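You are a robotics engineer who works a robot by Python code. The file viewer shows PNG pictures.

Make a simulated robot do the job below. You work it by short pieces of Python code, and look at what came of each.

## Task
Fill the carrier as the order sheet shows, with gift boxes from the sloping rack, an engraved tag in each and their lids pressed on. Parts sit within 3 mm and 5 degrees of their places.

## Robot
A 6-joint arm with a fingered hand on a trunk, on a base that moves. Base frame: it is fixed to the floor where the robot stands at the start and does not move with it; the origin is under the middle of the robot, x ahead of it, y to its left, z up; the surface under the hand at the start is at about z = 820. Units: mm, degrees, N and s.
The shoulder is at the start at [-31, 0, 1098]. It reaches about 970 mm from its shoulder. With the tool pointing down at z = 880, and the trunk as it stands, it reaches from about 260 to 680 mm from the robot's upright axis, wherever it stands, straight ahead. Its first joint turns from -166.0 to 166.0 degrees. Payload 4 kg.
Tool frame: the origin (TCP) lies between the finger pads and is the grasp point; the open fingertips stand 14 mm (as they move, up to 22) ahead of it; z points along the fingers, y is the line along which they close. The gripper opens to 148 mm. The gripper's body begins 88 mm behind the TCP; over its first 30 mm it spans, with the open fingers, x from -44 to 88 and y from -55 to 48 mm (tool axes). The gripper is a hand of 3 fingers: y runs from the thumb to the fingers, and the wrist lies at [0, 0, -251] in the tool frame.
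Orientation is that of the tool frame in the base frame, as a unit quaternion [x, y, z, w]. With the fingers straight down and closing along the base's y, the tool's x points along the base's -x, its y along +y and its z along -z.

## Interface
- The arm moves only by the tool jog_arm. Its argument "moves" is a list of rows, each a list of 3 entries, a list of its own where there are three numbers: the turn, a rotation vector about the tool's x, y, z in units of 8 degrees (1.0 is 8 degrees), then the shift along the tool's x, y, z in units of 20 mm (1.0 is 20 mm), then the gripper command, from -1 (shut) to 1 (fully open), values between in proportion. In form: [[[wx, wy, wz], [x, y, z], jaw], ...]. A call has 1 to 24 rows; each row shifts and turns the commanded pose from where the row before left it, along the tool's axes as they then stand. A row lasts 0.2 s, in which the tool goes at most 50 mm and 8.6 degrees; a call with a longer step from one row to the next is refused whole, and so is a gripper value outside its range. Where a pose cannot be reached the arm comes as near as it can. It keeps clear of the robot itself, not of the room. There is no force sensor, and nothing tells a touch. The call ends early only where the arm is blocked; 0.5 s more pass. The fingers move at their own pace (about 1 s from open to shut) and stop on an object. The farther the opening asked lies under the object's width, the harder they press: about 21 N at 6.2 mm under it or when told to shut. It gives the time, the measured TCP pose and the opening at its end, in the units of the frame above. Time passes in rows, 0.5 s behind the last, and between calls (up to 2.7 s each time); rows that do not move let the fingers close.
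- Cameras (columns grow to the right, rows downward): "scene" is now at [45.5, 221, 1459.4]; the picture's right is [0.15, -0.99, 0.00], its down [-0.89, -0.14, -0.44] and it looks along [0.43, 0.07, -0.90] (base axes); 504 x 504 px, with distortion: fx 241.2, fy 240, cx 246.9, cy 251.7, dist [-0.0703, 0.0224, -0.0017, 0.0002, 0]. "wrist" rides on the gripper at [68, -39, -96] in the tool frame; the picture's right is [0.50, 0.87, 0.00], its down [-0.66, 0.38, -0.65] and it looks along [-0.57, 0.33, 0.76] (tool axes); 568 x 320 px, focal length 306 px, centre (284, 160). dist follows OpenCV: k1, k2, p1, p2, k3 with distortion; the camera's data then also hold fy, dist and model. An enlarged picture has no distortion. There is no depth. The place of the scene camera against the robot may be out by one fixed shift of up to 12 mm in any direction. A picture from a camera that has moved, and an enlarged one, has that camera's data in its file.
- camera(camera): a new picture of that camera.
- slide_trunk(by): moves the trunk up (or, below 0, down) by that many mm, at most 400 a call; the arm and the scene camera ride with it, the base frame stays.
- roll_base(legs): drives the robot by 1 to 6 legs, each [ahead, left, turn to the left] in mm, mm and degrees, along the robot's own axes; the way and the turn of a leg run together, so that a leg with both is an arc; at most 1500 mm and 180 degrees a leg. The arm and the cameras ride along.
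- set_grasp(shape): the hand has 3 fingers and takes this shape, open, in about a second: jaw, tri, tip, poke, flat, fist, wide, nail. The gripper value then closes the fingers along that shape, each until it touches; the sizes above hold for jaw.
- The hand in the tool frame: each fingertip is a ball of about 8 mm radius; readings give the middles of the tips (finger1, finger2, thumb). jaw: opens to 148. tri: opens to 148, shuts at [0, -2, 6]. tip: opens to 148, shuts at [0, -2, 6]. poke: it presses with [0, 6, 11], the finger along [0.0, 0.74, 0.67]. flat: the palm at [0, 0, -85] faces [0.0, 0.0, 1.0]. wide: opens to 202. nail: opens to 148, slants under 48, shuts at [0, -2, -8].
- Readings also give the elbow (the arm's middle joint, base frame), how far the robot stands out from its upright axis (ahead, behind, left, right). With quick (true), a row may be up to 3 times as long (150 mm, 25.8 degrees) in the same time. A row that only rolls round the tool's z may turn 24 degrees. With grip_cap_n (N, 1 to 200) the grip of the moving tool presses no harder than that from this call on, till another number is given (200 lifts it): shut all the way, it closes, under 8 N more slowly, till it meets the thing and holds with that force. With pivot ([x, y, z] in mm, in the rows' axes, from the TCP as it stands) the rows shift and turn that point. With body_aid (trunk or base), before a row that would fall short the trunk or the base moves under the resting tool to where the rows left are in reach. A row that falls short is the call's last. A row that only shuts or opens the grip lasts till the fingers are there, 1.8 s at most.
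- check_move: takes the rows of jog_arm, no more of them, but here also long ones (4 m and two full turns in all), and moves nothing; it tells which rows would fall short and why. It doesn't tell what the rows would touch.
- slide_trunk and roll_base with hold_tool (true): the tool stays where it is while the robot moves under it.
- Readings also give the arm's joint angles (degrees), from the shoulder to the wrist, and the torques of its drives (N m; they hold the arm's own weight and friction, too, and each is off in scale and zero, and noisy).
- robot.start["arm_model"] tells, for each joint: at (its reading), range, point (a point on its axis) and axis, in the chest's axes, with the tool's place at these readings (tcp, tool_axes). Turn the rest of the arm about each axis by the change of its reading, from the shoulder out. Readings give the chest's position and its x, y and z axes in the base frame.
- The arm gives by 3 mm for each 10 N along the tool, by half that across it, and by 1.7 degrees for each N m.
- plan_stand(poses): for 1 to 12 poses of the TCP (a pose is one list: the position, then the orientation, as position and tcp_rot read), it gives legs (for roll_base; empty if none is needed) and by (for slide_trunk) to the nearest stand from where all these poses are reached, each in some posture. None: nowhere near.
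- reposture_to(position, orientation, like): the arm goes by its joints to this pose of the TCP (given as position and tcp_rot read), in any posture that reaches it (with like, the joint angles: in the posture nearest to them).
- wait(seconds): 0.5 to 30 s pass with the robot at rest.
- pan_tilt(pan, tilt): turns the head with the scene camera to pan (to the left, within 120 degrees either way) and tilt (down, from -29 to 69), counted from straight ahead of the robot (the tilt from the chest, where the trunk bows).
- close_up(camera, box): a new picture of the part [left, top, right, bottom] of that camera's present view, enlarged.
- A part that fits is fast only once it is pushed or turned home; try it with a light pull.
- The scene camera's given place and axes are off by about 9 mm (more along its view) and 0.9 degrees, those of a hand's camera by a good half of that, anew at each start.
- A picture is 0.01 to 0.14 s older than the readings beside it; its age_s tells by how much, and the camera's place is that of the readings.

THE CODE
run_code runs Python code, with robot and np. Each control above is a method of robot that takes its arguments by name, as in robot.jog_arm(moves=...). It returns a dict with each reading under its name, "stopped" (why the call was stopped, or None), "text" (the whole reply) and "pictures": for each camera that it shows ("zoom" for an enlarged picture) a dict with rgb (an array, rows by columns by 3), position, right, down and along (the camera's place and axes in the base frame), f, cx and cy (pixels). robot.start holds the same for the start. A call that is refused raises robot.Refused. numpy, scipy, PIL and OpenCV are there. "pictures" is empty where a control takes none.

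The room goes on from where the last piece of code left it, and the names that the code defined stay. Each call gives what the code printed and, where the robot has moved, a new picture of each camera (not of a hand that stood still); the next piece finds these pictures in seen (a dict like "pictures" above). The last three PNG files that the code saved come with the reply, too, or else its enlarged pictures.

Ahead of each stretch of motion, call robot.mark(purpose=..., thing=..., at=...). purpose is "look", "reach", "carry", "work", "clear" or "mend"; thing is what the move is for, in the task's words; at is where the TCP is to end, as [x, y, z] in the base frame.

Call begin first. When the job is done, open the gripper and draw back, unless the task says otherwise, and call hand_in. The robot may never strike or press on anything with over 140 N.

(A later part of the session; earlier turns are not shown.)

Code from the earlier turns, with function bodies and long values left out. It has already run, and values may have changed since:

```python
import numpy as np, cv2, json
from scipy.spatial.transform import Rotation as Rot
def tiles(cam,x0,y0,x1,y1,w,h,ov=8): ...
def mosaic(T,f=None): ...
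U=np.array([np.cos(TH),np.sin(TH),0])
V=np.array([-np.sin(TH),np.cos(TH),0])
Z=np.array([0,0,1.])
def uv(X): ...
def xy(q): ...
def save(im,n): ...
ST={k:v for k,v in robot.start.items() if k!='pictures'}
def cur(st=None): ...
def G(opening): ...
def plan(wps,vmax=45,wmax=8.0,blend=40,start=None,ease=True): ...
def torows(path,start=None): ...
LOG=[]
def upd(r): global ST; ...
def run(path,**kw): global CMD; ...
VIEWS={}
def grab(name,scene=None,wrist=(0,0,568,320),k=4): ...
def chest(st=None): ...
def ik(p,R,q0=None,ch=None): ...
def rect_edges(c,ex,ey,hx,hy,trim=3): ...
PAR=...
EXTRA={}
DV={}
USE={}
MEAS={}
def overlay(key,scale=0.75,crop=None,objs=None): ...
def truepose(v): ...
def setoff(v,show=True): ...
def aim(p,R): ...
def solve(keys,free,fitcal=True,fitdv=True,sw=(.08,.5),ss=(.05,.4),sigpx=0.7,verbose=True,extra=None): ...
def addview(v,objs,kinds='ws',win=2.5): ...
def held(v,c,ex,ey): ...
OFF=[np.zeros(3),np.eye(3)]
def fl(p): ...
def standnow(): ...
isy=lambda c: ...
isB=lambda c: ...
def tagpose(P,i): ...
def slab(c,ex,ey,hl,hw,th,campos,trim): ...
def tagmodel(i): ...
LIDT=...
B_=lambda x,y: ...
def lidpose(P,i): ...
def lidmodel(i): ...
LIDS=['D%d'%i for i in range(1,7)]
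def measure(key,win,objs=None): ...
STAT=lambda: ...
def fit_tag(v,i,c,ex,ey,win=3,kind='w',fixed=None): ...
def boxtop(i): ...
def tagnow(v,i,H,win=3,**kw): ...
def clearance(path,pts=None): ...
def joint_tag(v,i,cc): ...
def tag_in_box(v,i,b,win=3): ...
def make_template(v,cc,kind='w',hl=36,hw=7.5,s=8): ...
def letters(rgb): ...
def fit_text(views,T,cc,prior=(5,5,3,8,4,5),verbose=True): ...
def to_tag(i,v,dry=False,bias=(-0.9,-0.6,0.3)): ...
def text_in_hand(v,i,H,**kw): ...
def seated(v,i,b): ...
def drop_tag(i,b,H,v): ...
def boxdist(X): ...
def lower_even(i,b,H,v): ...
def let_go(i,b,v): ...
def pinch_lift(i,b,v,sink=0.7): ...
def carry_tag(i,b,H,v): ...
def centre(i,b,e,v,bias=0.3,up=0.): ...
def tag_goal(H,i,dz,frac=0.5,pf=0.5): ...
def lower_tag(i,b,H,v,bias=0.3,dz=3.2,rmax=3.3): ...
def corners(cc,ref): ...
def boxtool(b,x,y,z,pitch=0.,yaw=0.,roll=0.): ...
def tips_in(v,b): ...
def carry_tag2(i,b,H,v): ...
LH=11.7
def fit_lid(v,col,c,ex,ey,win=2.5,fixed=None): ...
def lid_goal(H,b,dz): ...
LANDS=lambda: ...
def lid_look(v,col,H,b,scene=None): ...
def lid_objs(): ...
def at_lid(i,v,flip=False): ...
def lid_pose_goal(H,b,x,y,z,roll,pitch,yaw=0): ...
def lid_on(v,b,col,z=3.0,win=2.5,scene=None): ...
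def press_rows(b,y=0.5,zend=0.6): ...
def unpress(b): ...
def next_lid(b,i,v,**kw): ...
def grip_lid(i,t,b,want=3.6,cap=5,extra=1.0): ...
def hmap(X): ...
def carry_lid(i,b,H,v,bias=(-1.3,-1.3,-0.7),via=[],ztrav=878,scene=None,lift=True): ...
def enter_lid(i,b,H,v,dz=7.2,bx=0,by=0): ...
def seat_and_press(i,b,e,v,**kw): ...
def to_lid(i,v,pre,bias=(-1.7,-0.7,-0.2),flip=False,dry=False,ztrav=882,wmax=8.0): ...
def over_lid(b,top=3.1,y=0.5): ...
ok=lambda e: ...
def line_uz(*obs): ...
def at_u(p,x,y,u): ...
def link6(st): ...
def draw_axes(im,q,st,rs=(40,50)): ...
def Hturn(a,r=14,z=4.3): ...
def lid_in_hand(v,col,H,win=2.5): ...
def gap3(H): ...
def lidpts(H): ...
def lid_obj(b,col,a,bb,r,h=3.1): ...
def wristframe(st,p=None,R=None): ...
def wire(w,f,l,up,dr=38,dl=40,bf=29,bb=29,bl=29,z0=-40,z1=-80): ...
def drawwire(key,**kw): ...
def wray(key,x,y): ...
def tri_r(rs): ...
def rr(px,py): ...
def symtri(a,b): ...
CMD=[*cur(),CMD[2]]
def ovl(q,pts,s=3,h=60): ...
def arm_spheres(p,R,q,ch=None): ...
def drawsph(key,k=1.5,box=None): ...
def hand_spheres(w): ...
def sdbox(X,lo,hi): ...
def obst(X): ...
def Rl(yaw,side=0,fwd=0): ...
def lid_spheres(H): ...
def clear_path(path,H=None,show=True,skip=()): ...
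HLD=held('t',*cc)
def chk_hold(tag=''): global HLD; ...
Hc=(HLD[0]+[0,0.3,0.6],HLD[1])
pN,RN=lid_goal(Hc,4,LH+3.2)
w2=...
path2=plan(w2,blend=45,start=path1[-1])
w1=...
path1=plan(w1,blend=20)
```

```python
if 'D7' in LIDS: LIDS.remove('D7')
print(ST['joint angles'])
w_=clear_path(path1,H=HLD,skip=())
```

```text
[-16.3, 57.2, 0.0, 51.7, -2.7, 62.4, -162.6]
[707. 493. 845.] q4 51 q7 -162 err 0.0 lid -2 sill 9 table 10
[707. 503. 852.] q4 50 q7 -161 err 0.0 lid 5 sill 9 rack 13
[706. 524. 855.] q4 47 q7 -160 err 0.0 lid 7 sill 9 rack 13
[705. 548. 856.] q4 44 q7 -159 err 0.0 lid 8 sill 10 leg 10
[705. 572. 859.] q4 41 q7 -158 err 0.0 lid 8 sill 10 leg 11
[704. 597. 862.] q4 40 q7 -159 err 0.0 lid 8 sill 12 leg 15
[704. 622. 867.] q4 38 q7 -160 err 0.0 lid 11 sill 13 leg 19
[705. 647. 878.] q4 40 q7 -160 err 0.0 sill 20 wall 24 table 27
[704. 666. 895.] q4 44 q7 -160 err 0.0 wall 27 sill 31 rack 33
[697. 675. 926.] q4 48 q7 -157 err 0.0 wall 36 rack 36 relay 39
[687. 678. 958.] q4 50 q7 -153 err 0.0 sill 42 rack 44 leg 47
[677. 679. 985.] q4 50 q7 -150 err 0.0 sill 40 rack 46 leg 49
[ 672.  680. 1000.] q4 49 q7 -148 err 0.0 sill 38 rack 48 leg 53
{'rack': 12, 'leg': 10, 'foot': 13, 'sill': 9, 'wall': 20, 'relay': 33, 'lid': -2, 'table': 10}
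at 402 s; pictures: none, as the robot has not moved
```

```python
print([k for k in ST])
tk=[k for k in ST if 'time' in k or k=='t']; print(tk,[round(l[tk[0]],1) for l in LOG[-14:]] if tk else None)
print(chest())
pN,RN=lid_goal(HLD,4,LH+3.2); print(uv(pN))
hd=np.radians(ST['robot x, y, heading'][2]); fw=np.array([np.cos(hd),np.sin(hd),0])
def sim_back(d):
    st=dict(ST); st['chest position']=list(np.array(ST['chest position'])-d*fw); return st
ST_real=ST
for d in (0,70):
    ST=sim_back(d) if d else ST_real
    qq=np.array(ST_real['joint angles'],float)
    for p,R,g in path1: qq,err=ik(p-d*fw,R,qq)
    ST=dict(ST); ST['joint angles']=list(qq)
    s0=(path1[-1][0]-d*fw,path1[-1][1],-1)
    w2=[(xy([520,615,1025]),Rl(80,6,4),-1,42),(xy([410,440,1005]),Rl(48,0,0),-1,42),(xy([340,275,955]),Rl(14,0,0),-1,40),(pN+45*Z+3*V,RN,-1,30),(pN+6*Z,RN,-1,18)]
    path2=plan(w2,start=s0)
    print('back',d,len(path2)); clear_path(path2,H=HLD,skip=('lid',))
    ST=ST_real
```

```text
['stopped', 'text', 't', 'position', 'tcp_rot', 'grip_width', 'shape', 'fingertips', 'joint angles', 'joint torques', 'elbow', 'trunk travel left (down, up)', 'robot x, y, heading', 'stands out', 'chest position', 'chest axes', 'head pan, tilt']
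['t'] [367.5, 368.6, 370.1, 371.2, 374.1, 377.9, 380.2, 382.2, 390.6, 395.6, 396.8, 398.9, 400.2, 401.7]
(array([ -71.2,  289.3, 1102.7]), array([[ 0.94, -0.32,  0.15],
       [ 0.31,  0.95,  0.05],
       [-0.15,  0.  ,  0.99]]))
[318.53 213.2  863.44]
back 0 20
[ 654.  672. 1003.] q4 56 q7 -146 err 0.0 rack 44 leg 49 sill 50
[ 620.  658. 1008.] q4 67 q7 -143 err 0.0 leg 35 rack 35 sill 78
[ 583.  642. 1015.] q4 76 q7 -140 err 0.0 rack 14 leg 16 relay 111
[ 546.  626. 1021.] q4 85 q7 -136 err 0.0 rack 5 leg 35 relay 123
[ 515.  602. 1023.] q4 92 q7 -132 err 0.0 rack 22 leg 58 relay 129
[ 491.  569. 1020.] q4 100 q7 -127 err 0.0 rack 28 leg 71 relay 133
[ 470.  535. 1016.] q4 106 q7 -122 err 0.0 rack 32 leg 83 parts 143
[ 448.  500. 1012.] q4 113 q7 -118 err 0.0 rack 32 leg 99 parts 147
[ 426.  466. 1008.] q4 118 q7 -114 err 0.0 rack 34 leg 125 parts 160
[ 407.  431. 1001.] q4 124 q7 -111 err 0.0 rack 34 leg 159 table 166
[391. 396. 992.] q4 129 q7 -109 err 0.0 rack 31 carrier 151 table 157
[377. 361. 981.] q4 133 q7 -108 err 0.0 rack 27 carrier 127 table 146
[362. 327. 971.] q4 137 q7 -108 err 0.0 rack 24 carrier 109 table 136
[347. 292. 959.] q4 141 q7 -109 err 0.0 rack 23 carrier 95 table 124
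[336. 264. 945.] q4 143 q7 -110 err 0.0 rack 17 carrier 81 table 110
[328. 242. 929.] q4 145 q7 -111 err 0.0 rack 20 carrier 65 table 94
[321. 221. 910.] q4 146 q7 -112 err 0.0 rack 33 carrier 46 table 75
[319. 215. 893.] q4 146 q7 -113 err 0.0 carrier 30 rack 34 table 58
[319. 214. 878.] q4 147 q7 -115 err 0.0 carrier 14 rack 32 table 43
[319. 213. 869.] q4 147 q7 -116 err 0.0 carrier 6 rack 31 table 35
{'rack': 5, 'leg': 16, 'table': 35, 'carrier': 6}
back 70 19
[ 587.  668. 1004.] q4 55 q7 -146 err 0.0 rack 44 leg 44 relay 95
[ 560.  647. 1013.] q4 63 q7 -143 err 0.0 rack 19 leg 29 relay 111
[ 531.  621. 1021.] q4 72 q7 -140 err 0.0 rack 12 leg 50 relay 124
[ 506.  591. 1022.] q4 80 q7 -135 err 0.0 rack 27 leg 61 relay 130
[ 484.  558. 1018.] q4 88 q7 -130 err 0.0 rack 30 leg 78 relay 136
[ 463.  524. 1015.] q4 95 q7 -126 err 0.0 rack 30 leg 87 parts 143
[ 442.  490. 1011.] q4 101 q7 -121 err 0.0 rack 32 leg 105 parts 150
[ 421.  456. 1006.] q4 107 q7 -118 err 0.0 rack 35 leg 134 parts 165
[403. 422. 999.] q4 113 q7 -115 err 0.0 rack 34 table 164 leg 168
[388. 389. 989.] q4 118 q7 -112 err 0.0 rack 30 carrier 146 table 154
[374. 355. 979.] q4 122 q7 -110 err 0.0 rack 27 carrier 123 table 144
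[359. 321. 969.] q4 126 q7 -109 err 0.0 rack 23 carrier 106 table 134
[346. 288. 957.] q4 129 q7 -108 err 0.0 rack 22 carrier 93 table 122
[335. 261. 943.] q4 131 q7 -108 err 0.0 rack 16 carrier 79 table 108
[327. 239. 927.] q4 133 q7 -107 err 0.0 rack 20 carrier 63 table 92
[320. 220. 908.] q4 134 q7 -106 err 0.0 rack 33 carrier 45 table 73
[319. 215. 893.] q4 135 q7 -107 err 0.0 carrier 29 rack 34 table 58
[319. 214. 877.] q4 135 q7 -108 err 0.0 carrier 14 rack 32 table 43
[319. 213. 869.] q4 135 q7 -108 err 0.0 carrier 6 rack 31 table 35
{'rack': 12, 'leg': 29, 'table': 35, 'carrier': 6}
at 402 s; pictures: none, as the robot has not moved
```

```python
def mkw2(pN,RN): return [(xy([495,635,1025]),Rl(80,5,3),-1,44),(xy([400,445,1018]),Rl(48,0,0),-1,46),(xy([335,268,975]),Rl(12,0,0),-1,44),(pN+50*Z+1*V,RN,-1,32),(pN+2*Z,RN,-1,22)]
d=70; ST=sim_back(d); qq=np.array(ST_real['joint angles'],float)
for p,R,g in path1: qq,err=ik(p-d*fw,R,qq)
ST['joint angles']=list(qq)
path2=plan(mkw2(pN,RN),start=(path1[-1][0]-d*fw,path1[-1][1],-1)); print(len(path2)); clear_path(path2,H=HLD,skip=('lid',))
ST=ST_real
print(ST['stands out'])
```

```text
18
[ 583.  672. 1004.] q4 55 q7 -146 err 0.0 rack 47 leg 48 relay 95
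[ 547.  657. 1013.] q4 64 q7 -141 err 0.0 rack 29 leg 46 relay 111
[ 510.  638. 1021.] q4 73 q7 -137 err 0.0 rack 25 leg 73 relay 125
[ 482.  608. 1024.] q4 82 q7 -132 err 0.0 rack 39 leg 87 relay 137
[ 461.  567. 1022.] q4 90 q7 -127 err 0.0 rack 43 leg 101 relay 144
[ 441.  526. 1021.] q4 98 q7 -122 err 0.0 rack 44 leg 108 parts 148
[ 420.  486. 1019.] q4 105 q7 -118 err 0.0 rack 48 leg 126 parts 160
[ 401.  445. 1016.] q4 110 q7 -115 err 0.0 rack 50 leg 157 parts 180
[ 386.  406. 1009.] q4 116 q7 -112 err 0.0 rack 49 carrier 170 table 173
[371. 367. 999.] q4 121 q7 -110 err 0.0 rack 46 carrier 146 table 164
[357. 328. 990.] q4 125 q7 -108 err 0.0 rack 43 carrier 128 table 154
[343. 290. 979.] q4 128 q7 -108 err 0.0 rack 43 carrier 115 table 144
[333. 260. 962.] q4 131 q7 -107 err 0.0 rack 34 carrier 98 table 127
[326. 238. 941.] q4 133 q7 -107 err 0.0 rack 32 carrier 77 table 106
[320. 220. 917.] q4 134 q7 -106 err 0.0 rack 36 carrier 53 table 82
[319. 214. 895.] q4 135 q7 -107 err 0.0 carrier 32 rack 36 table 60
[319. 213. 876.] q4 135 q7 -108 err 0.0 carrier 12 rack 32 table 41
[319. 213. 865.] q4 135 q7 -108 err 0.0 carrier 2 rack 30 table 31
{'rack': 25, 'table': 31, 'carrier': 2}
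[704.0, 293.0, 341.0, 260.0]
at 402 s; pictures: none, as the robot has not moved
```

```python
robot.mark(purpose='carry',thing='red lid',at=fl(pN))
r=run(path1)
if not r['stopped']:
    r=robot.roll_base(legs=[[-70,0,0]]); upd(r); CMD=[*cur(),-1]; print(r['stopped'],standnow(),uv(cur()[0]),ST['t'])
    chk_hold('after roll')
    if not r['stopped'] and HLD[0][2]<6.6:
        OFF[0]=xy([1,1.3,0.3]); OFF[1]=np.eye(3)
        pN,RN=aim(*lid_goal(HLD,4,LH+3.2))
        path2=plan(mkw2(pN,RN)); w_=clear_path(path2,H=HLD,skip=('lid',),show=False)
        if w_['rack']>15:
            r=run(path2)
            HLD,e=lid_look('L4a','r',HLD,4)
            print(ST['t'])
```

```text
t 404.7 stopped None | uvz [ 672.99  679.83 1000.7 ] meas-cmd [ 0.99 -0.17  0.7 ] rot err [0.1, -0.15, 0.0] | grip 75.9 [[34.9, 21.3, 6.4], [-36.4, 20.8, 5.9], [0.0, -50.2, 6.4]] | q [-30.6, 46.5, 0.0, 49.4, 2.1, 63.4, -148.1]
None (np.float64(16.45461398157203), np.float64(293.40621274730614), 18.5) [602.89 678.49 999.9 ] 406.0
fit [ 0.47 -0.18  0.02  0.13  0.51 -0.52] n [14, 7, 44, 40] med res 0.02
lid in hand (lid axes) [ -0.08 -15.09  -4.89] [ 0.19  0.32 -0.07]
after roll gap 71.25 75.9 [-1.53, -24.7, -0.08, -6.43, 0.05, -0.3, 0.07]
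{'rack': 25, 'table': 30, 'carrier': 1}
t 410.0 stopped None | uvz [316.6  211.69 865.8 ] meas-cmd [-0.29 -0.41  0.71] rot err [0.15, 0.09, -0.05] | grip 76.4 [[35.4, 21.3, 4.4], [-36.2, 20.7, 5.0], [0.0, -50.2, 6.4]] | q [14.5, 15.2, 0.0, 135.5, 6.1, 20.6, -109.5]

('L4a', 'w') 12 rms 0.89 med 0.19 [ 0.04  0.16 -0.21  0.41  0.43 -1.38]
true-cmd [-0.6   1.09  0.9 ] [0.03 0.26 0.04]
{'E5': 1, 'E1': 4}
fit [-0.01 -0.22  0.29  0.56 -0.01  0.  ] n [13, 7, 39, 33] med res 0.03
lid in hand (lid axes) [ -0.08 -15.31  -4.6 ] [ 0.75  0.31 -0.07]
lid - box (array([-1.62, -0.44, 17.78]), array([0.58, 0.25, 0.04])) [0.94, -12.73, -0.16, -3.13, 0.14, -0.08, 0.08]
410.0
at 410 s; pictures: scene, wrist, a.png
```

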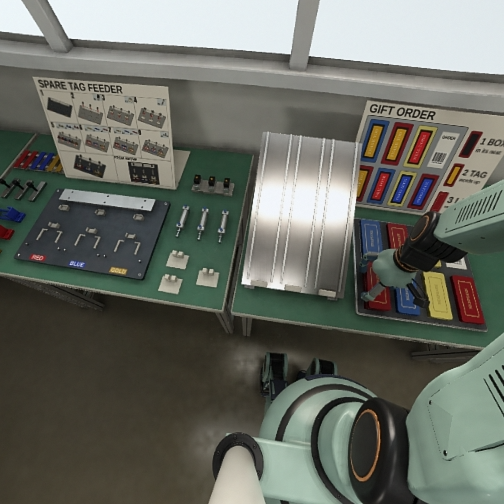

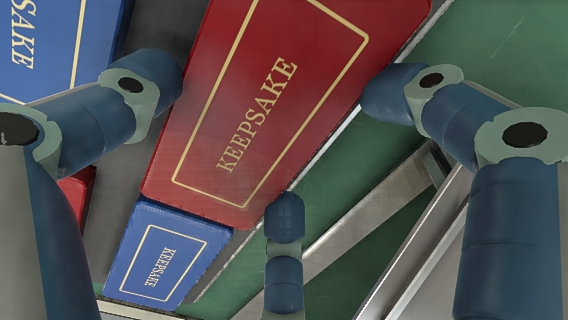

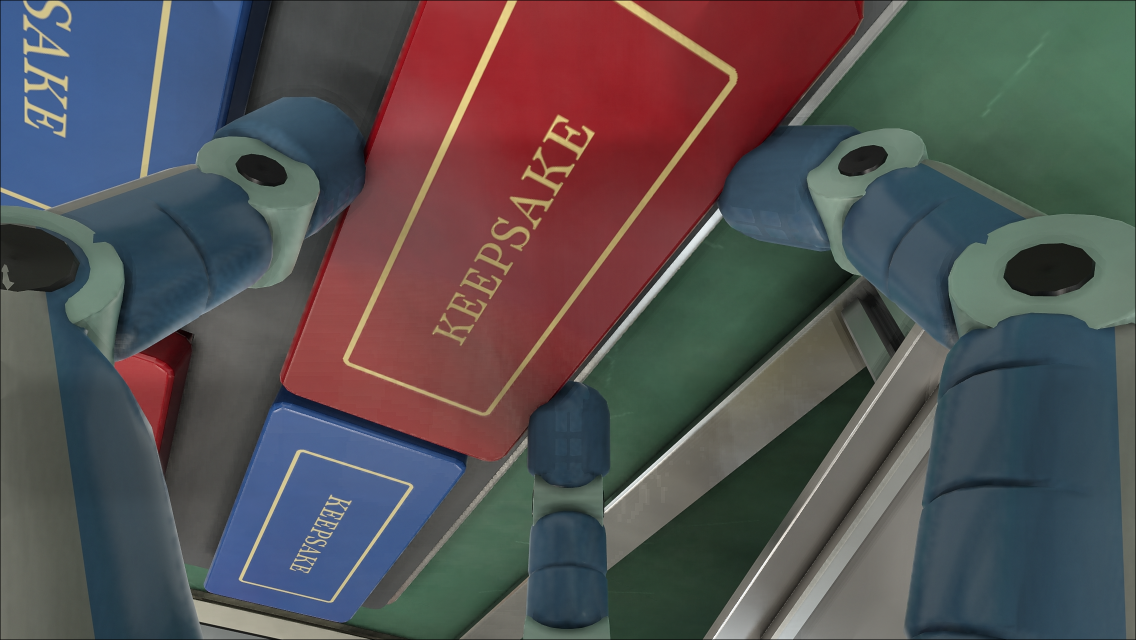

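```python
z_=robot.close_up(camera='scene',box=[345,235,429,319]); save(z_['pictures']['zoom']['rgb'],'b.png'); print(z_['t'])
```

```text
Traceback (most recent call last):
  File "code216", line 2, in <module>
    z_=robot.close_up(camera='scene',box=[345,235,429,319]); save(z_['pictures']['zoom']['rgb'],'b.png'); print(z_['t'])
                                                                                                                ~~^^^^^
KeyError: 't'
at 410 s; pictures: b.png
```

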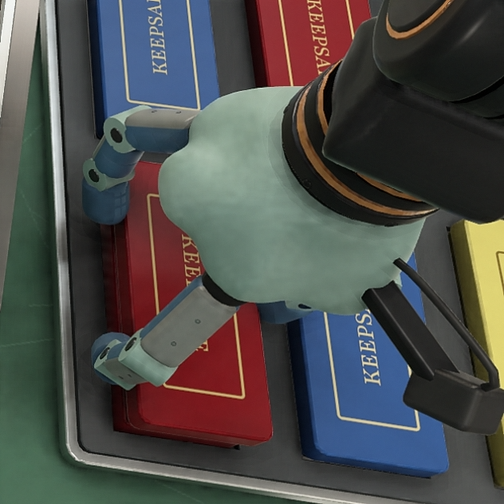

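```python
im=overlay(('L4a','w'),0.6,objs=['E1','E5','E2','P4'])
save(im,'a.png')
grab('L4s',scene=(345,200,470,325),wrist=None)
print(VIEWS['L4s']['s']['rgb'].shape)
ks=addview('L4s',['E1','E2','E3','E5','E6','E7'],win=4)
solve(ks,[],fitcal=False,ss=(.3,3)); 
for k_ in ks: measure(k_,1.5)
solve(ks,[],fitcal=False,ss=(.3,3))
save(overlay(ks[0],1.2,objs=['E1','E2','E3','E5','E6','E7','P4']),'b.png')
```

```text
(750, 750, 3)

('L4s', 's') 38 rms 0.20 med 0.13 [ 0.05  0.06 -0.03  0.51 -0.66  2.19]

('L4s', 's') 37 rms 0.20 med 0.10 [ 0.05  0.04 -0.03  0.65 -0.68  2.01]
at 410 s; pictures: a.png, b.png
```

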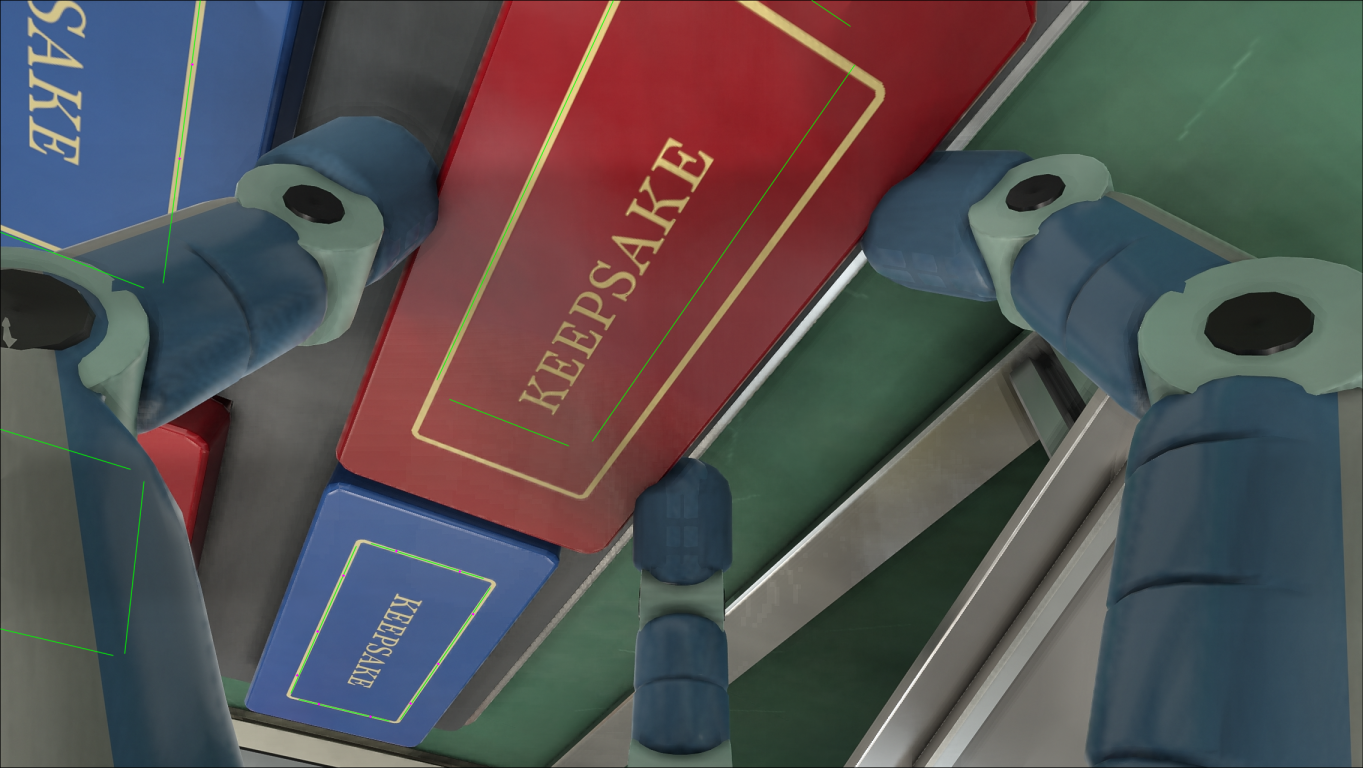

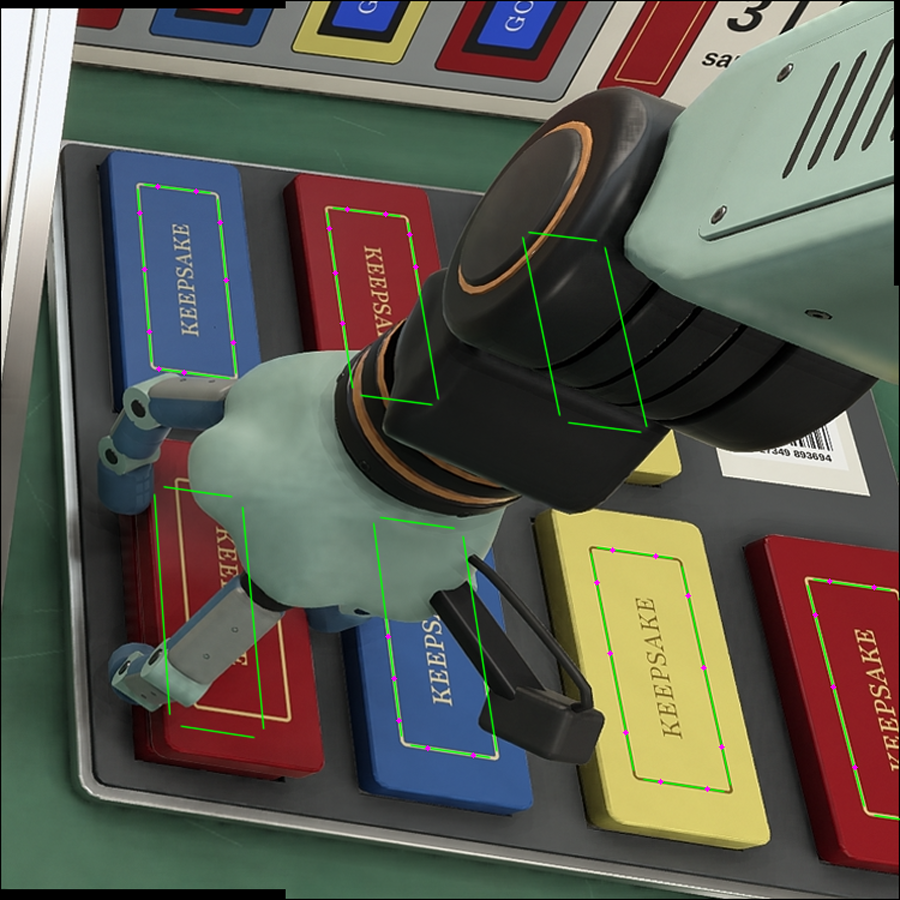

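```python
def heldlid(P):
    c,ex,ey=boxtop(4); Rr=Rot.from_rotvec(np.radians(P['Hp']*ex+P['Hq']*ey+P['Hr']*Z)).as_matrix()
    return c+P['Ha']*ex+P['Hb']*ey+P['Hh']*Z,Rr@ex,Rr@ey
pol,kd,test=LIDT['r']
EXTRA['H']=lambda P,cp:[(*e_,pol,test,kd) for e_ in rect_edges(*heldlid(P),P['fl']/2,P['fw']/2,3)]
PAR.update(Ha=e[0][0],Hb=e[0][1],Hh=e[0][2],Hp=e[1][0],Hq=e[1][1],Hr=e[1][2])
def joint_lid(kw_,ks_):
    kk=[kw_,ks_]
    for k_ in kk:
        if 'H' not in USE[k_]: USE[k_].append('H')
    for win in (2.5,1.2):
        for k_ in kk: measure(k_,win)
        solve(kk,['Ha','Hb','Hh','Hp','Hq','Hr'],fitcal=False,sw=(.1,1.0),ss=(.3,3),verbose=win<2)
    print([[ (m[0],m[1]) for m in MEAS[k_] if m[0] in('H','E5','E1')] for k_ in kk])
joint_lid(('L4a','w'),('L4s','s'))
print(e)
```

```text
Ha=-0.92(0.28) Hb=-0.68(0.13) Hh=17.38(0.28) Hp=0.52(0.38) Hq=0.28(0.15) Hr=0.18(0.08)
('L4a', 'w') 23 rms 0.39 med 0.15 [ 0.02  0.23 -0.32 -0.25  0.46 -0.74]
('L4s', 's') 45 rms 0.23 med 0.09 [ 0.12  0.05 -0.08  0.43  0.57  1.91]
[[('E5', 2), ('E1', 0), ('E1', 1), ('E1', 2), ('E1', 3), ('H', 0), ('H', 1), ('H', 2), ('H', 3)], [('E1', 0), ('E1', 1), ('E1', 2), ('E1', 3), ('E5', 1), ('E5', 2), ('H', 1), ('H', 2), ('H', 3)]]
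(array([-1.62, -0.44, 17.78]), array([0.58, 0.25, 0.04]))
at 410 s; pictures: none, as the robot has not moved
```

```python
setoff('L4a'); HLD=held('L4a',*heldlid(PAR)); print(HLD[0])
g0=CMD[2]
rows=[lid_pose_goal(HLD,4,0,0,z,0,0,0) for z in (14.6,13.0,11.8,9.6,7.2)]
print([uv(p).round(1) for p,R in rows])
run([(p,R,g0) for p,R in rows])
HLD,e=lid_look('L4b','r',HLD,4)
def scene_fit(name):
    grab(name,scene=(345,200,470,325),wrist=None); k=(name,'s'); USE[k]=['E1','E2','E3','E5','E6','E7']; DV[k]=DV[('L4s','s')].copy()
    for win in(3,1.5): measure(k,win); solve([k],[],fitcal=False,ss=(.3,3),verbose=False)
    return k
k=scene_fit('L4bs'); PAR.update(Ha=e[0][0],Hb=e[0][1],Hh=e[0][2],Hp=e[1][0],Hq=e[1][1],Hr=e[1][2]); joint_lid(('L4b','w'),k)
print(ok(e)); save(overlay(k,1.2),'b.png')
```

```text
true-cmd [0.06 0.87 0.45] [0.02 0.24 0.17]
[  0.08 -13.33   4.56]
[array([317.8, 212.8, 862.2]), array([317.8, 212.8, 860.6]), array([317.8, 212.8, 859.4]), array([317.8, 212.8, 857.2]), array([317.8, 212.8, 854.8])]
t 411.3 stopped None | uvz [317.39 213.74 853.3 ] meas-cmd [-0.46  0.94 -1.48] rot err [0.21, 0.33, 0.13] | grip 76.5 [[35.4, 21.3, 4.4], [-36.2, 20.7, 5.0], [0.0, -50.2, 6.4]] | q [14.0, 16.8, 0.0, 135.8, 5.1, 18.6, -108.0]

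('L4b', 'w') 13 rms 0.17 med 0.16 [-0.11 -0.05  0.01  0.43  1.02 -0.37]
true-cmd [-0.16  0.5   0.07] [0.16 0.36 0.06]
{'E5': 1, 'E1': 4}
fit [-0.03  0.03 -0.06  0.05 -0.06 -0.  ] n [13, 7, 39, 32] med res 0.03
lid in hand (lid axes) [ -0.12 -15.3   -4.61] [ 0.74  0.3  -0.06]
lid - box (array([-0.28, -0.33,  6.73]), array([ 0.19,  0.06, -0.11])) [0.25, -13.62, -0.27, -2.78, 0.06, -0.05, 0.09]
Ha=-0.32(0.26) Hb=-0.34(0.12) Hh=6.76(0.26) Hp=0.18(0.40) Hq=0.07(0.15) Hr=-0.11(0.08)
('L4b', 'w') 23 rms 0.11 med 0.08 [-0.12 -0.04  0.01  0.44  0.99 -0.39]
('L4bs', 's') 47 rms 0.17 med 0.10 [ 0.07  0.06 -0.03  0.15 -0.2   1.76]
[[('E5', 2), ('E1', 0), ('E1', 1), ('E1', 2), ('E1', 3), ('H', 0), ('H', 1), ('H', 2), ('H', 3)], [('E1', 0), ('E1', 1), ('E1', 2), ('E1', 3), ('E5', 1), ('E5', 2), ('E5', 3), ('H', 1), ('H', 2), ('H', 3)]]
True
at 411 s; pictures: scene, wrist, a.png, b.png
```

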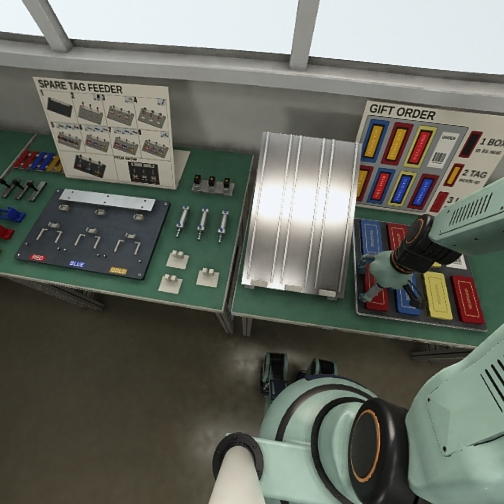

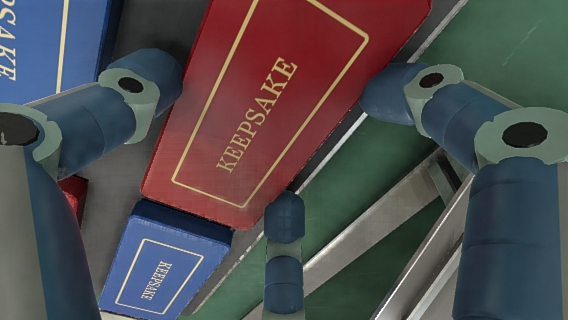

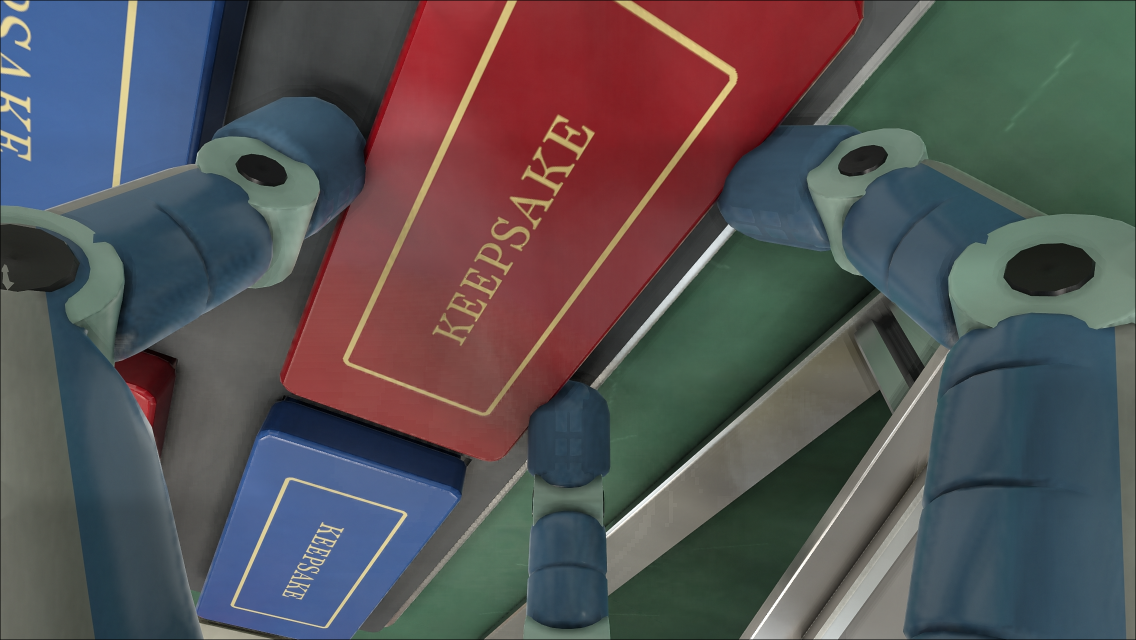

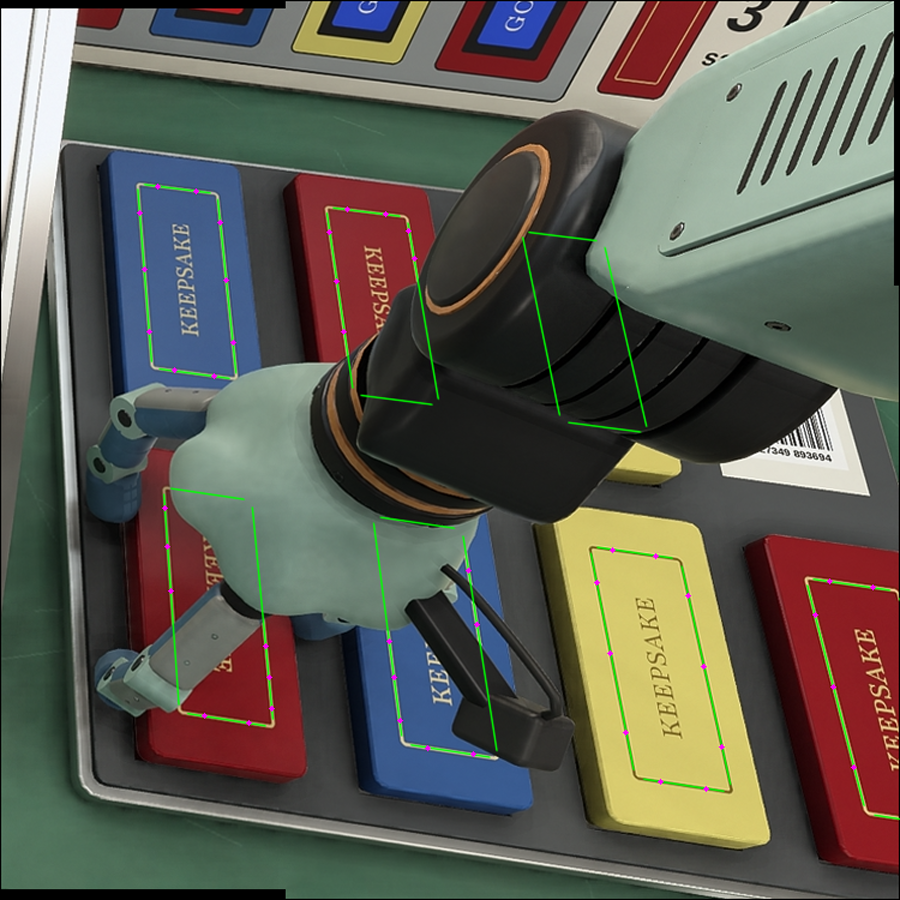

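```python
e=seat_and_press(7,4,e,'L4c')
k=scene_fit('L4cs'); PAR.update(Ha=e[0][0],Hb=e[0][1],Hh=e[0][2],Hp=e[1][0],Hq=e[1][1],Hr=e[1][2]); joint_lid(('L4c','w'),k)
save(overlay(k,1.2),'b.png')
```

```text
t 415.6 stopped None | uvz [319.71 200.11 861.2 ] meas-cmd [ 1.79 -0.18 16.96] rot err [-0.05, -0.19, 0.08] | grip 0.0 [[5.2, 1.3, 5.1], [-4.2, 3.5, 4.3], [0.3, -5.3, 4.6]] | q [16.5, 16.3, 0.0, 134.8, 7.3, 20.1, -112.5]

('L4c', 'w') 19 rms 0.60 med 0.33 [ 0.02 -0.03  0.02  0.04  0.04  0.57]
true-cmd [ 0.78  0.45 17.64] [-0.07 -0.25 -0.06]
fit [-0.14 -0.23  0.54 -0.09  0.12  0.04] n [8, 9, 12, 22] med res 0.03
lid - box (array([-0.14, -0.23,  2.94]), array([-0.09,  0.12,  0.04])) vs nest (array([-0.68,  0.36, 13.49]), array([-0.09,  0.12, -0.31])) [-0.07, 5.42, -0.2, 3.69, -0.13, -0.4, 0.1]
tcp [ 0.93  0.46 18.24] tips [[-4.2, 1.8, 13.1], [5.2, 3.9, 14.0], [0.7, -4.9, 13.7]]
Ha=-0.13(0.15) Hb=-0.26(0.10) Hh=3.00(0.23) Hp=-0.25(0.46) Hq=0.16(0.15) Hr=0.01(0.13)
('L4c', 'w') 28 rms 0.48 med 0.14 [ 0.02 -0.04  0.02  0.04  0.06  0.6 ]
('L4cs', 's') 49 rms 0.17 med 0.10 [ 0.06  0.05 -0.04  0.32 -0.53  1.75]
[[('E5', 0), ('E5', 2), ('E1', 0), ('E1', 1), ('E1', 2), ('H', 0), ('H', 1), ('H', 2), ('H', 3)], [('E1', 0), ('E1', 1), ('E1', 2), ('E1', 3), ('E5', 1), ('E5', 2), ('E5', 3), ('H', 1), ('H', 2), ('H', 3)]]
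at 416 s; pictures: scene, wrist, a.png, b.png
```

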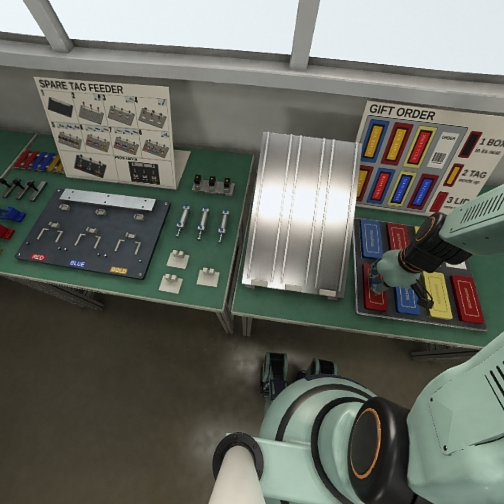

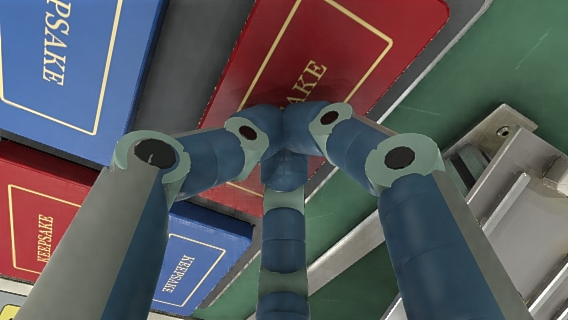

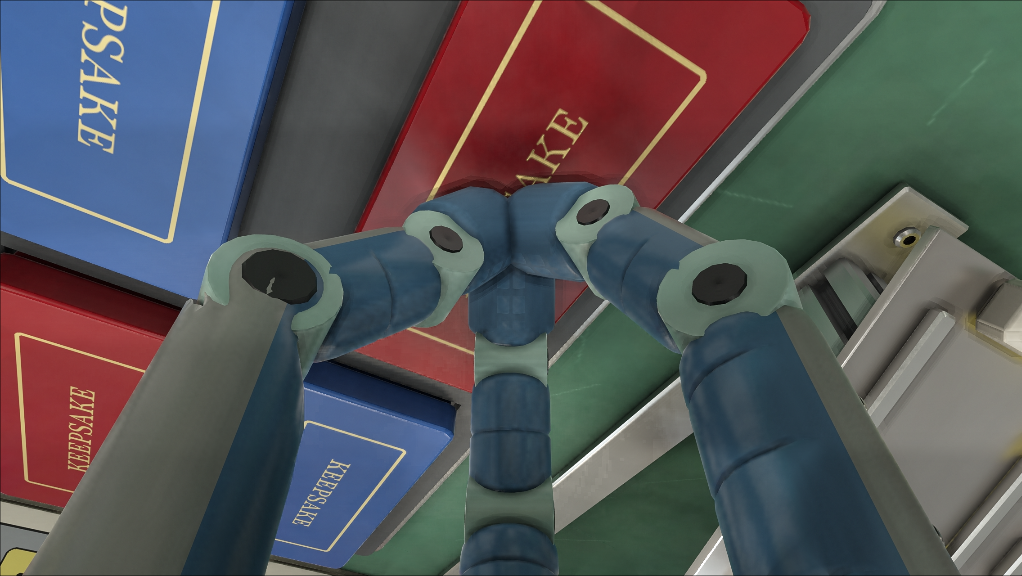

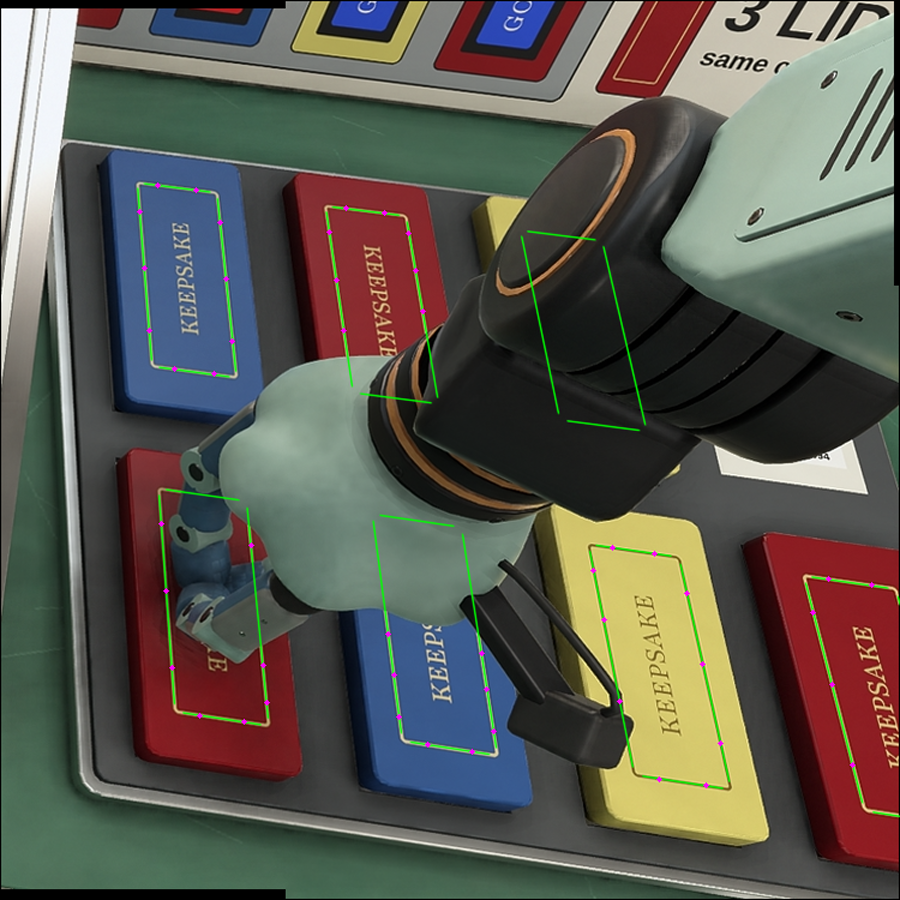

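```python
for l in LOG:
    if l.get('shape')=='jaw' and l['grip_width']<3 and l['position'][2]<870 and l['t']>250:
        print(round(l['t'],1),uv(np.array(l['position'])).round(1),[t_[2] for t_ in (l['fingertips'].values() if isinstance(l['fingertips'],dict) else l['fingertips'])],l['joint torques'])
print([v_ for v_ in VIEWS if VIEWS[v_]['st']['grip_width']<3 and VIEWS[v_]['st']['t']>250])
for v_ in VIEWS:
    s_=VIEWS[v_]['st']
    if s_['grip_width']<3 and s_['t']>250 and (v_,'w') in DV and s_['shape']=='jaw':
        p,R=truepose(v_); print(v_,round(s_['t']),uv(p).round(2))
```

```text
268.5 [319.2 -58.1 860.2] [4.1, 3.8, 4.1] [-0.83, 5.12, -0.24, 3.29, 0.33, -0.64, 0.09]
292.3 [318.7  27.4 862.5] [5.6, 6.4, 5.8] [1.66, 2.87, -0.26, 3.39, -0.19, -0.21, 0.08]
323.6 [471.1  29.  861.7] [5.1, 5.2, 5.2] [0.11, 1.0, 0.1, 3.26, 0.06, -0.62, 0.13]
340.9 [472.9 113.8 861.8] [5.0, 4.9, 5.0] [-0.03, -0.64, -0.1, 3.31, 0.18, -0.36, 0.05]
377.9 [471.3 198.9 861.6] [5.7, 6.4, 5.7] [0.17, 3.04, -0.33, 5.01, 0.16, -0.42, 0.04]
415.6 [319.7 200.1 861.2] [5.1, 4.3, 4.6] [-0.07, 5.42, -0.2, 3.69, -0.13, -0.4, 0.1]
['v88', 'v96', 'v104', 'v108', 'v108x', 'v116', 'L4c', 'L4cs']
v88 268 [318.81 -57.42 859.67]
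v96 292 [319.42  28.74 861.46]
v104 324 [470.57  28.45 861.33]
v108 341 [472.11 113.72 861.19]
v116 378 [472.44 198.11 862.17]
L4c 416 [318.72 200.75 861.87]
at 416 s; pictures: none, as the robot has not moved
```

```python
goal=xy([312,165,1010])
robot.mark(purpose='clear',thing='red lid',at=fl(goal))
up=unpress(4)
rest=plan([(up[-1][0]+45*Z,CMD[1],G(70),30),(goal,CMD[1],1,40)],start=up[-1])
path=up+rest
w_=clear_path(path[2:],skip=('lid',),show=False)
r=run(path)
```

```text
{'table': 36, 'carrier': 7}
t 418.0 stopped None | uvz [ 312.71  165.14 1009.6 ] meas-cmd [ 0.71  0.14 -0.4 ] rot err [0.01, 0.15, -0.04] | grip 137.1 [[68.2, 38.9, 6.8], [-67.3, 39.5, 6.2], [0.3, -80.4, 7.1]] | q [23.8, -2.7, 0.0, 127.3, 4.9, 47.1, -116.2]
at 418 s; pictures: scene, wrist
```

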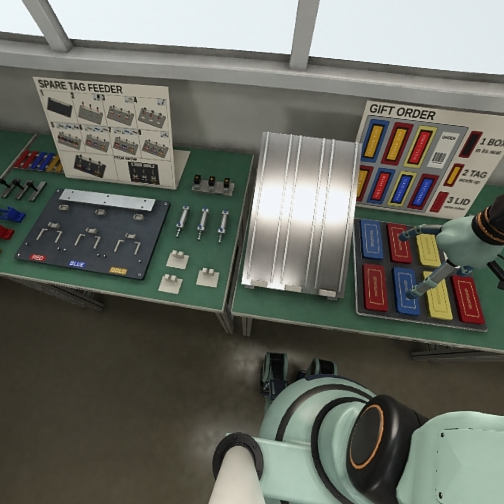

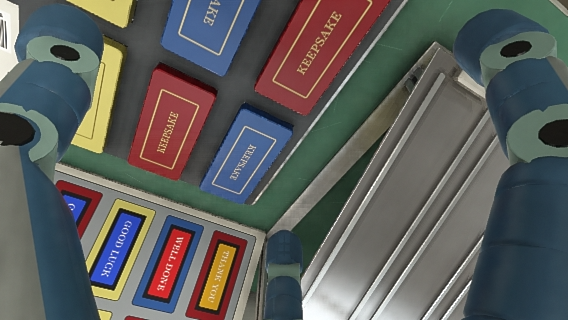

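```python
grab('F',scene=(345,200,504,340))
kw_,ks_=('F','w'),('F','s')
USE[kw_]=['E1','E2','E3','E5','H','S1','S2','S3','S4','S5','S6','S7']; USE[ks_]=['E1','E2','E3','E5','E6','E7','H']
DV[kw_]=np.zeros(6); DV[ks_]=DV[('L4cs','s')].copy(); PAR.update(Hh=3.1)
for win in(3,1.2):
    for k_ in(kw_,ks_): measure(k_,win)
    solve([kw_,ks_],['Ha','Hb','Hh','Hp','Hq','Hr'],fitcal=False,sw=(.1,1.0),ss=(.3,3),verbose=win<2)
PSAVE=dict(PAR)
solve([kw_,ks_],['Ha','Hb','Hh','Hp','Hq','Hr']+['E%d%s'%(b,c) for b in(1,2,3,5) for c in 'abh'],fitcal=False,fitdv=False)
PAR.update(PSAVE)
save(overlay(ks_,1.2),'a.png'); save(overlay(kw_,0.6),'b.png')
m_=mosaic(tiles('scene',345,90,504,230,84,84,12)); save(cv2.resize(m_['rgb'],None,fx=1.2,fy=1.2),'c.png')
```

```text
Ha=-0.13(0.20) Hb=-0.41(0.10) Hh=3.23(0.28) Hp=0.07(0.56) Hq=0.12(0.32) Hr=0.10(0.14)
('F', 'w') 74 rms 0.29 med 0.14 [ 0.01  0.01  0.06 -0.08  0.08 -0.24]
('F', 's') 66 rms 0.21 med 0.08 [ 0.05  0.06  0.    0.28 -0.79  1.76]
Ha=-0.13(0.15) Hb=-0.41(0.06) Hh=3.23(0.19) Hp=0.07(0.56) Hq=0.12(0.30) Hr=0.10(0.14) E1a=0.22(0.18) E1b=-1.00(0.07) E1h=3.22(0.19) E2a=0.87(0.19) E2b=0.66(0.07) E2h=3.10(0.22) E3a=1.07(0.35) E3b=0.72(0.17) E3h=3.07(0.34) E5a=0.87(0.14) E5b=-0.34(0.07) E5h=3.00(0.24)
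('F', 'w') 74 rms 0.14 med 0.07 
('F', 's') 66 rms 0.15 med 0.08
at 418 s; pictures: a.png, b.png, c.png
```

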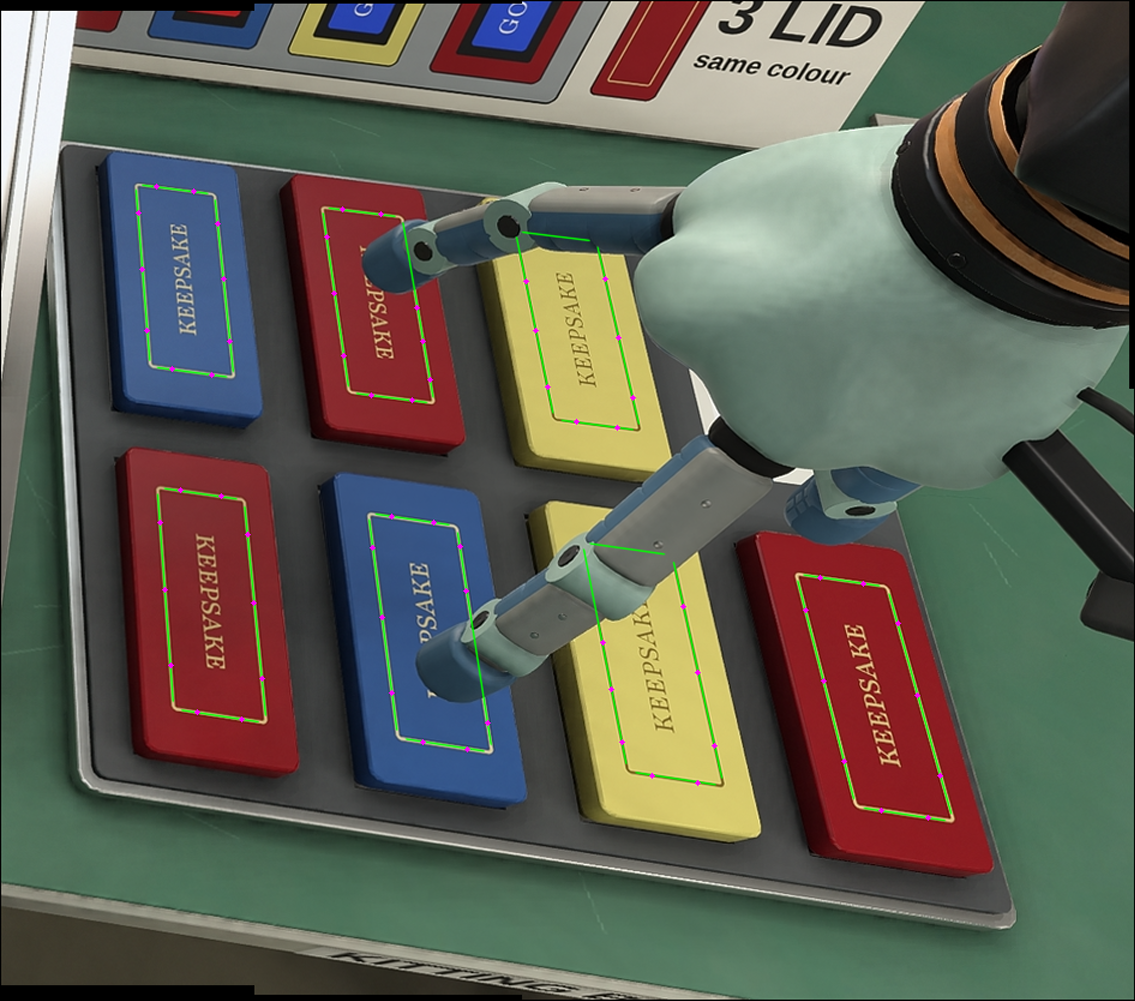

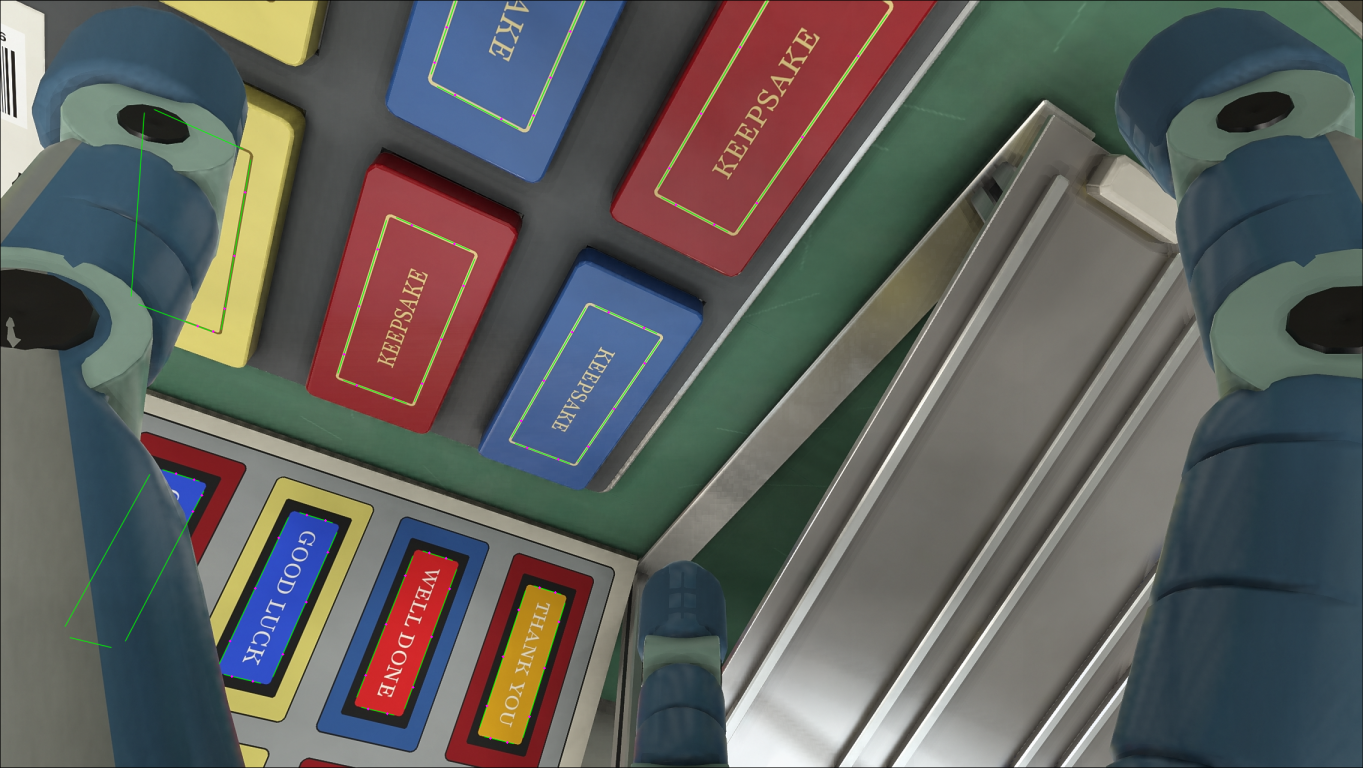

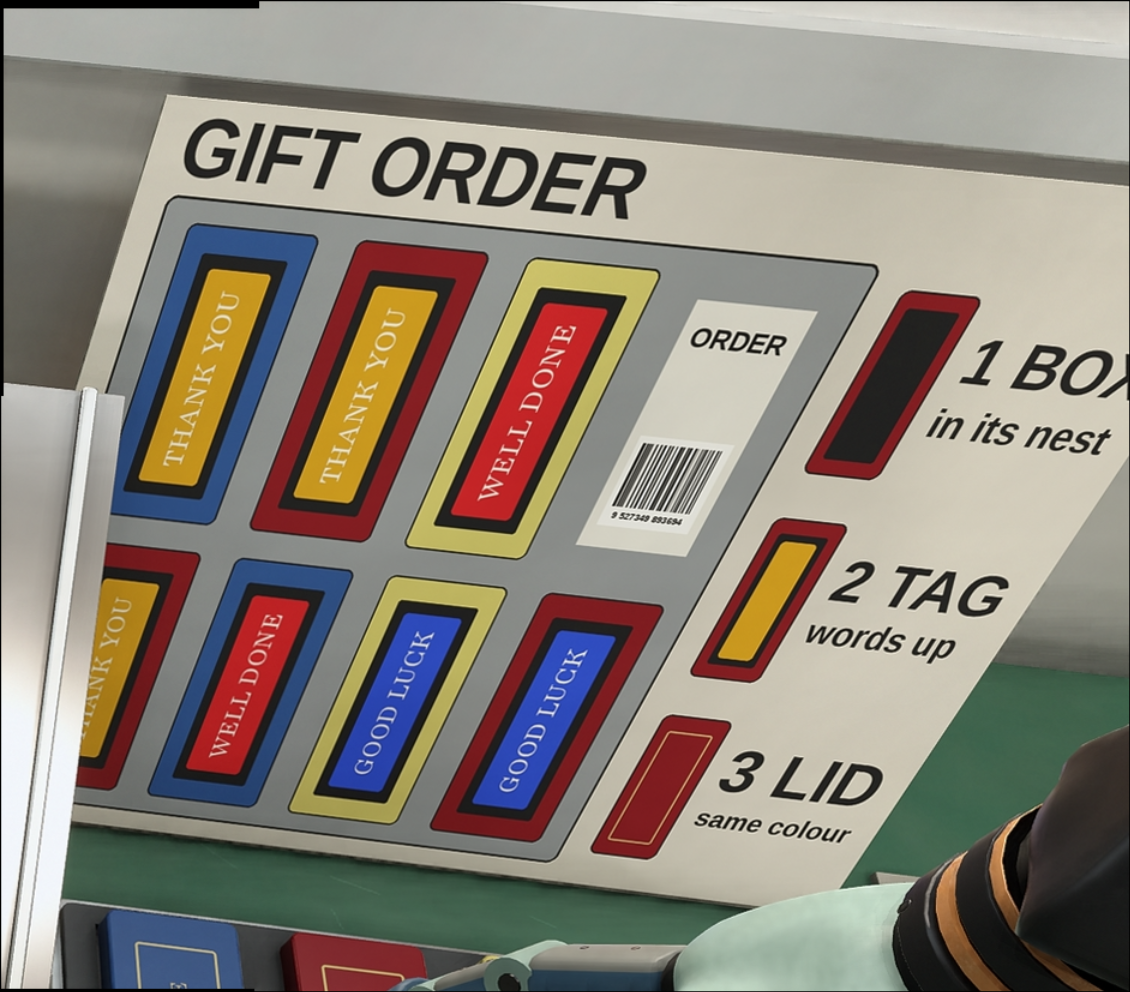

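Request:
hand_in()

```text
Handed in.
```

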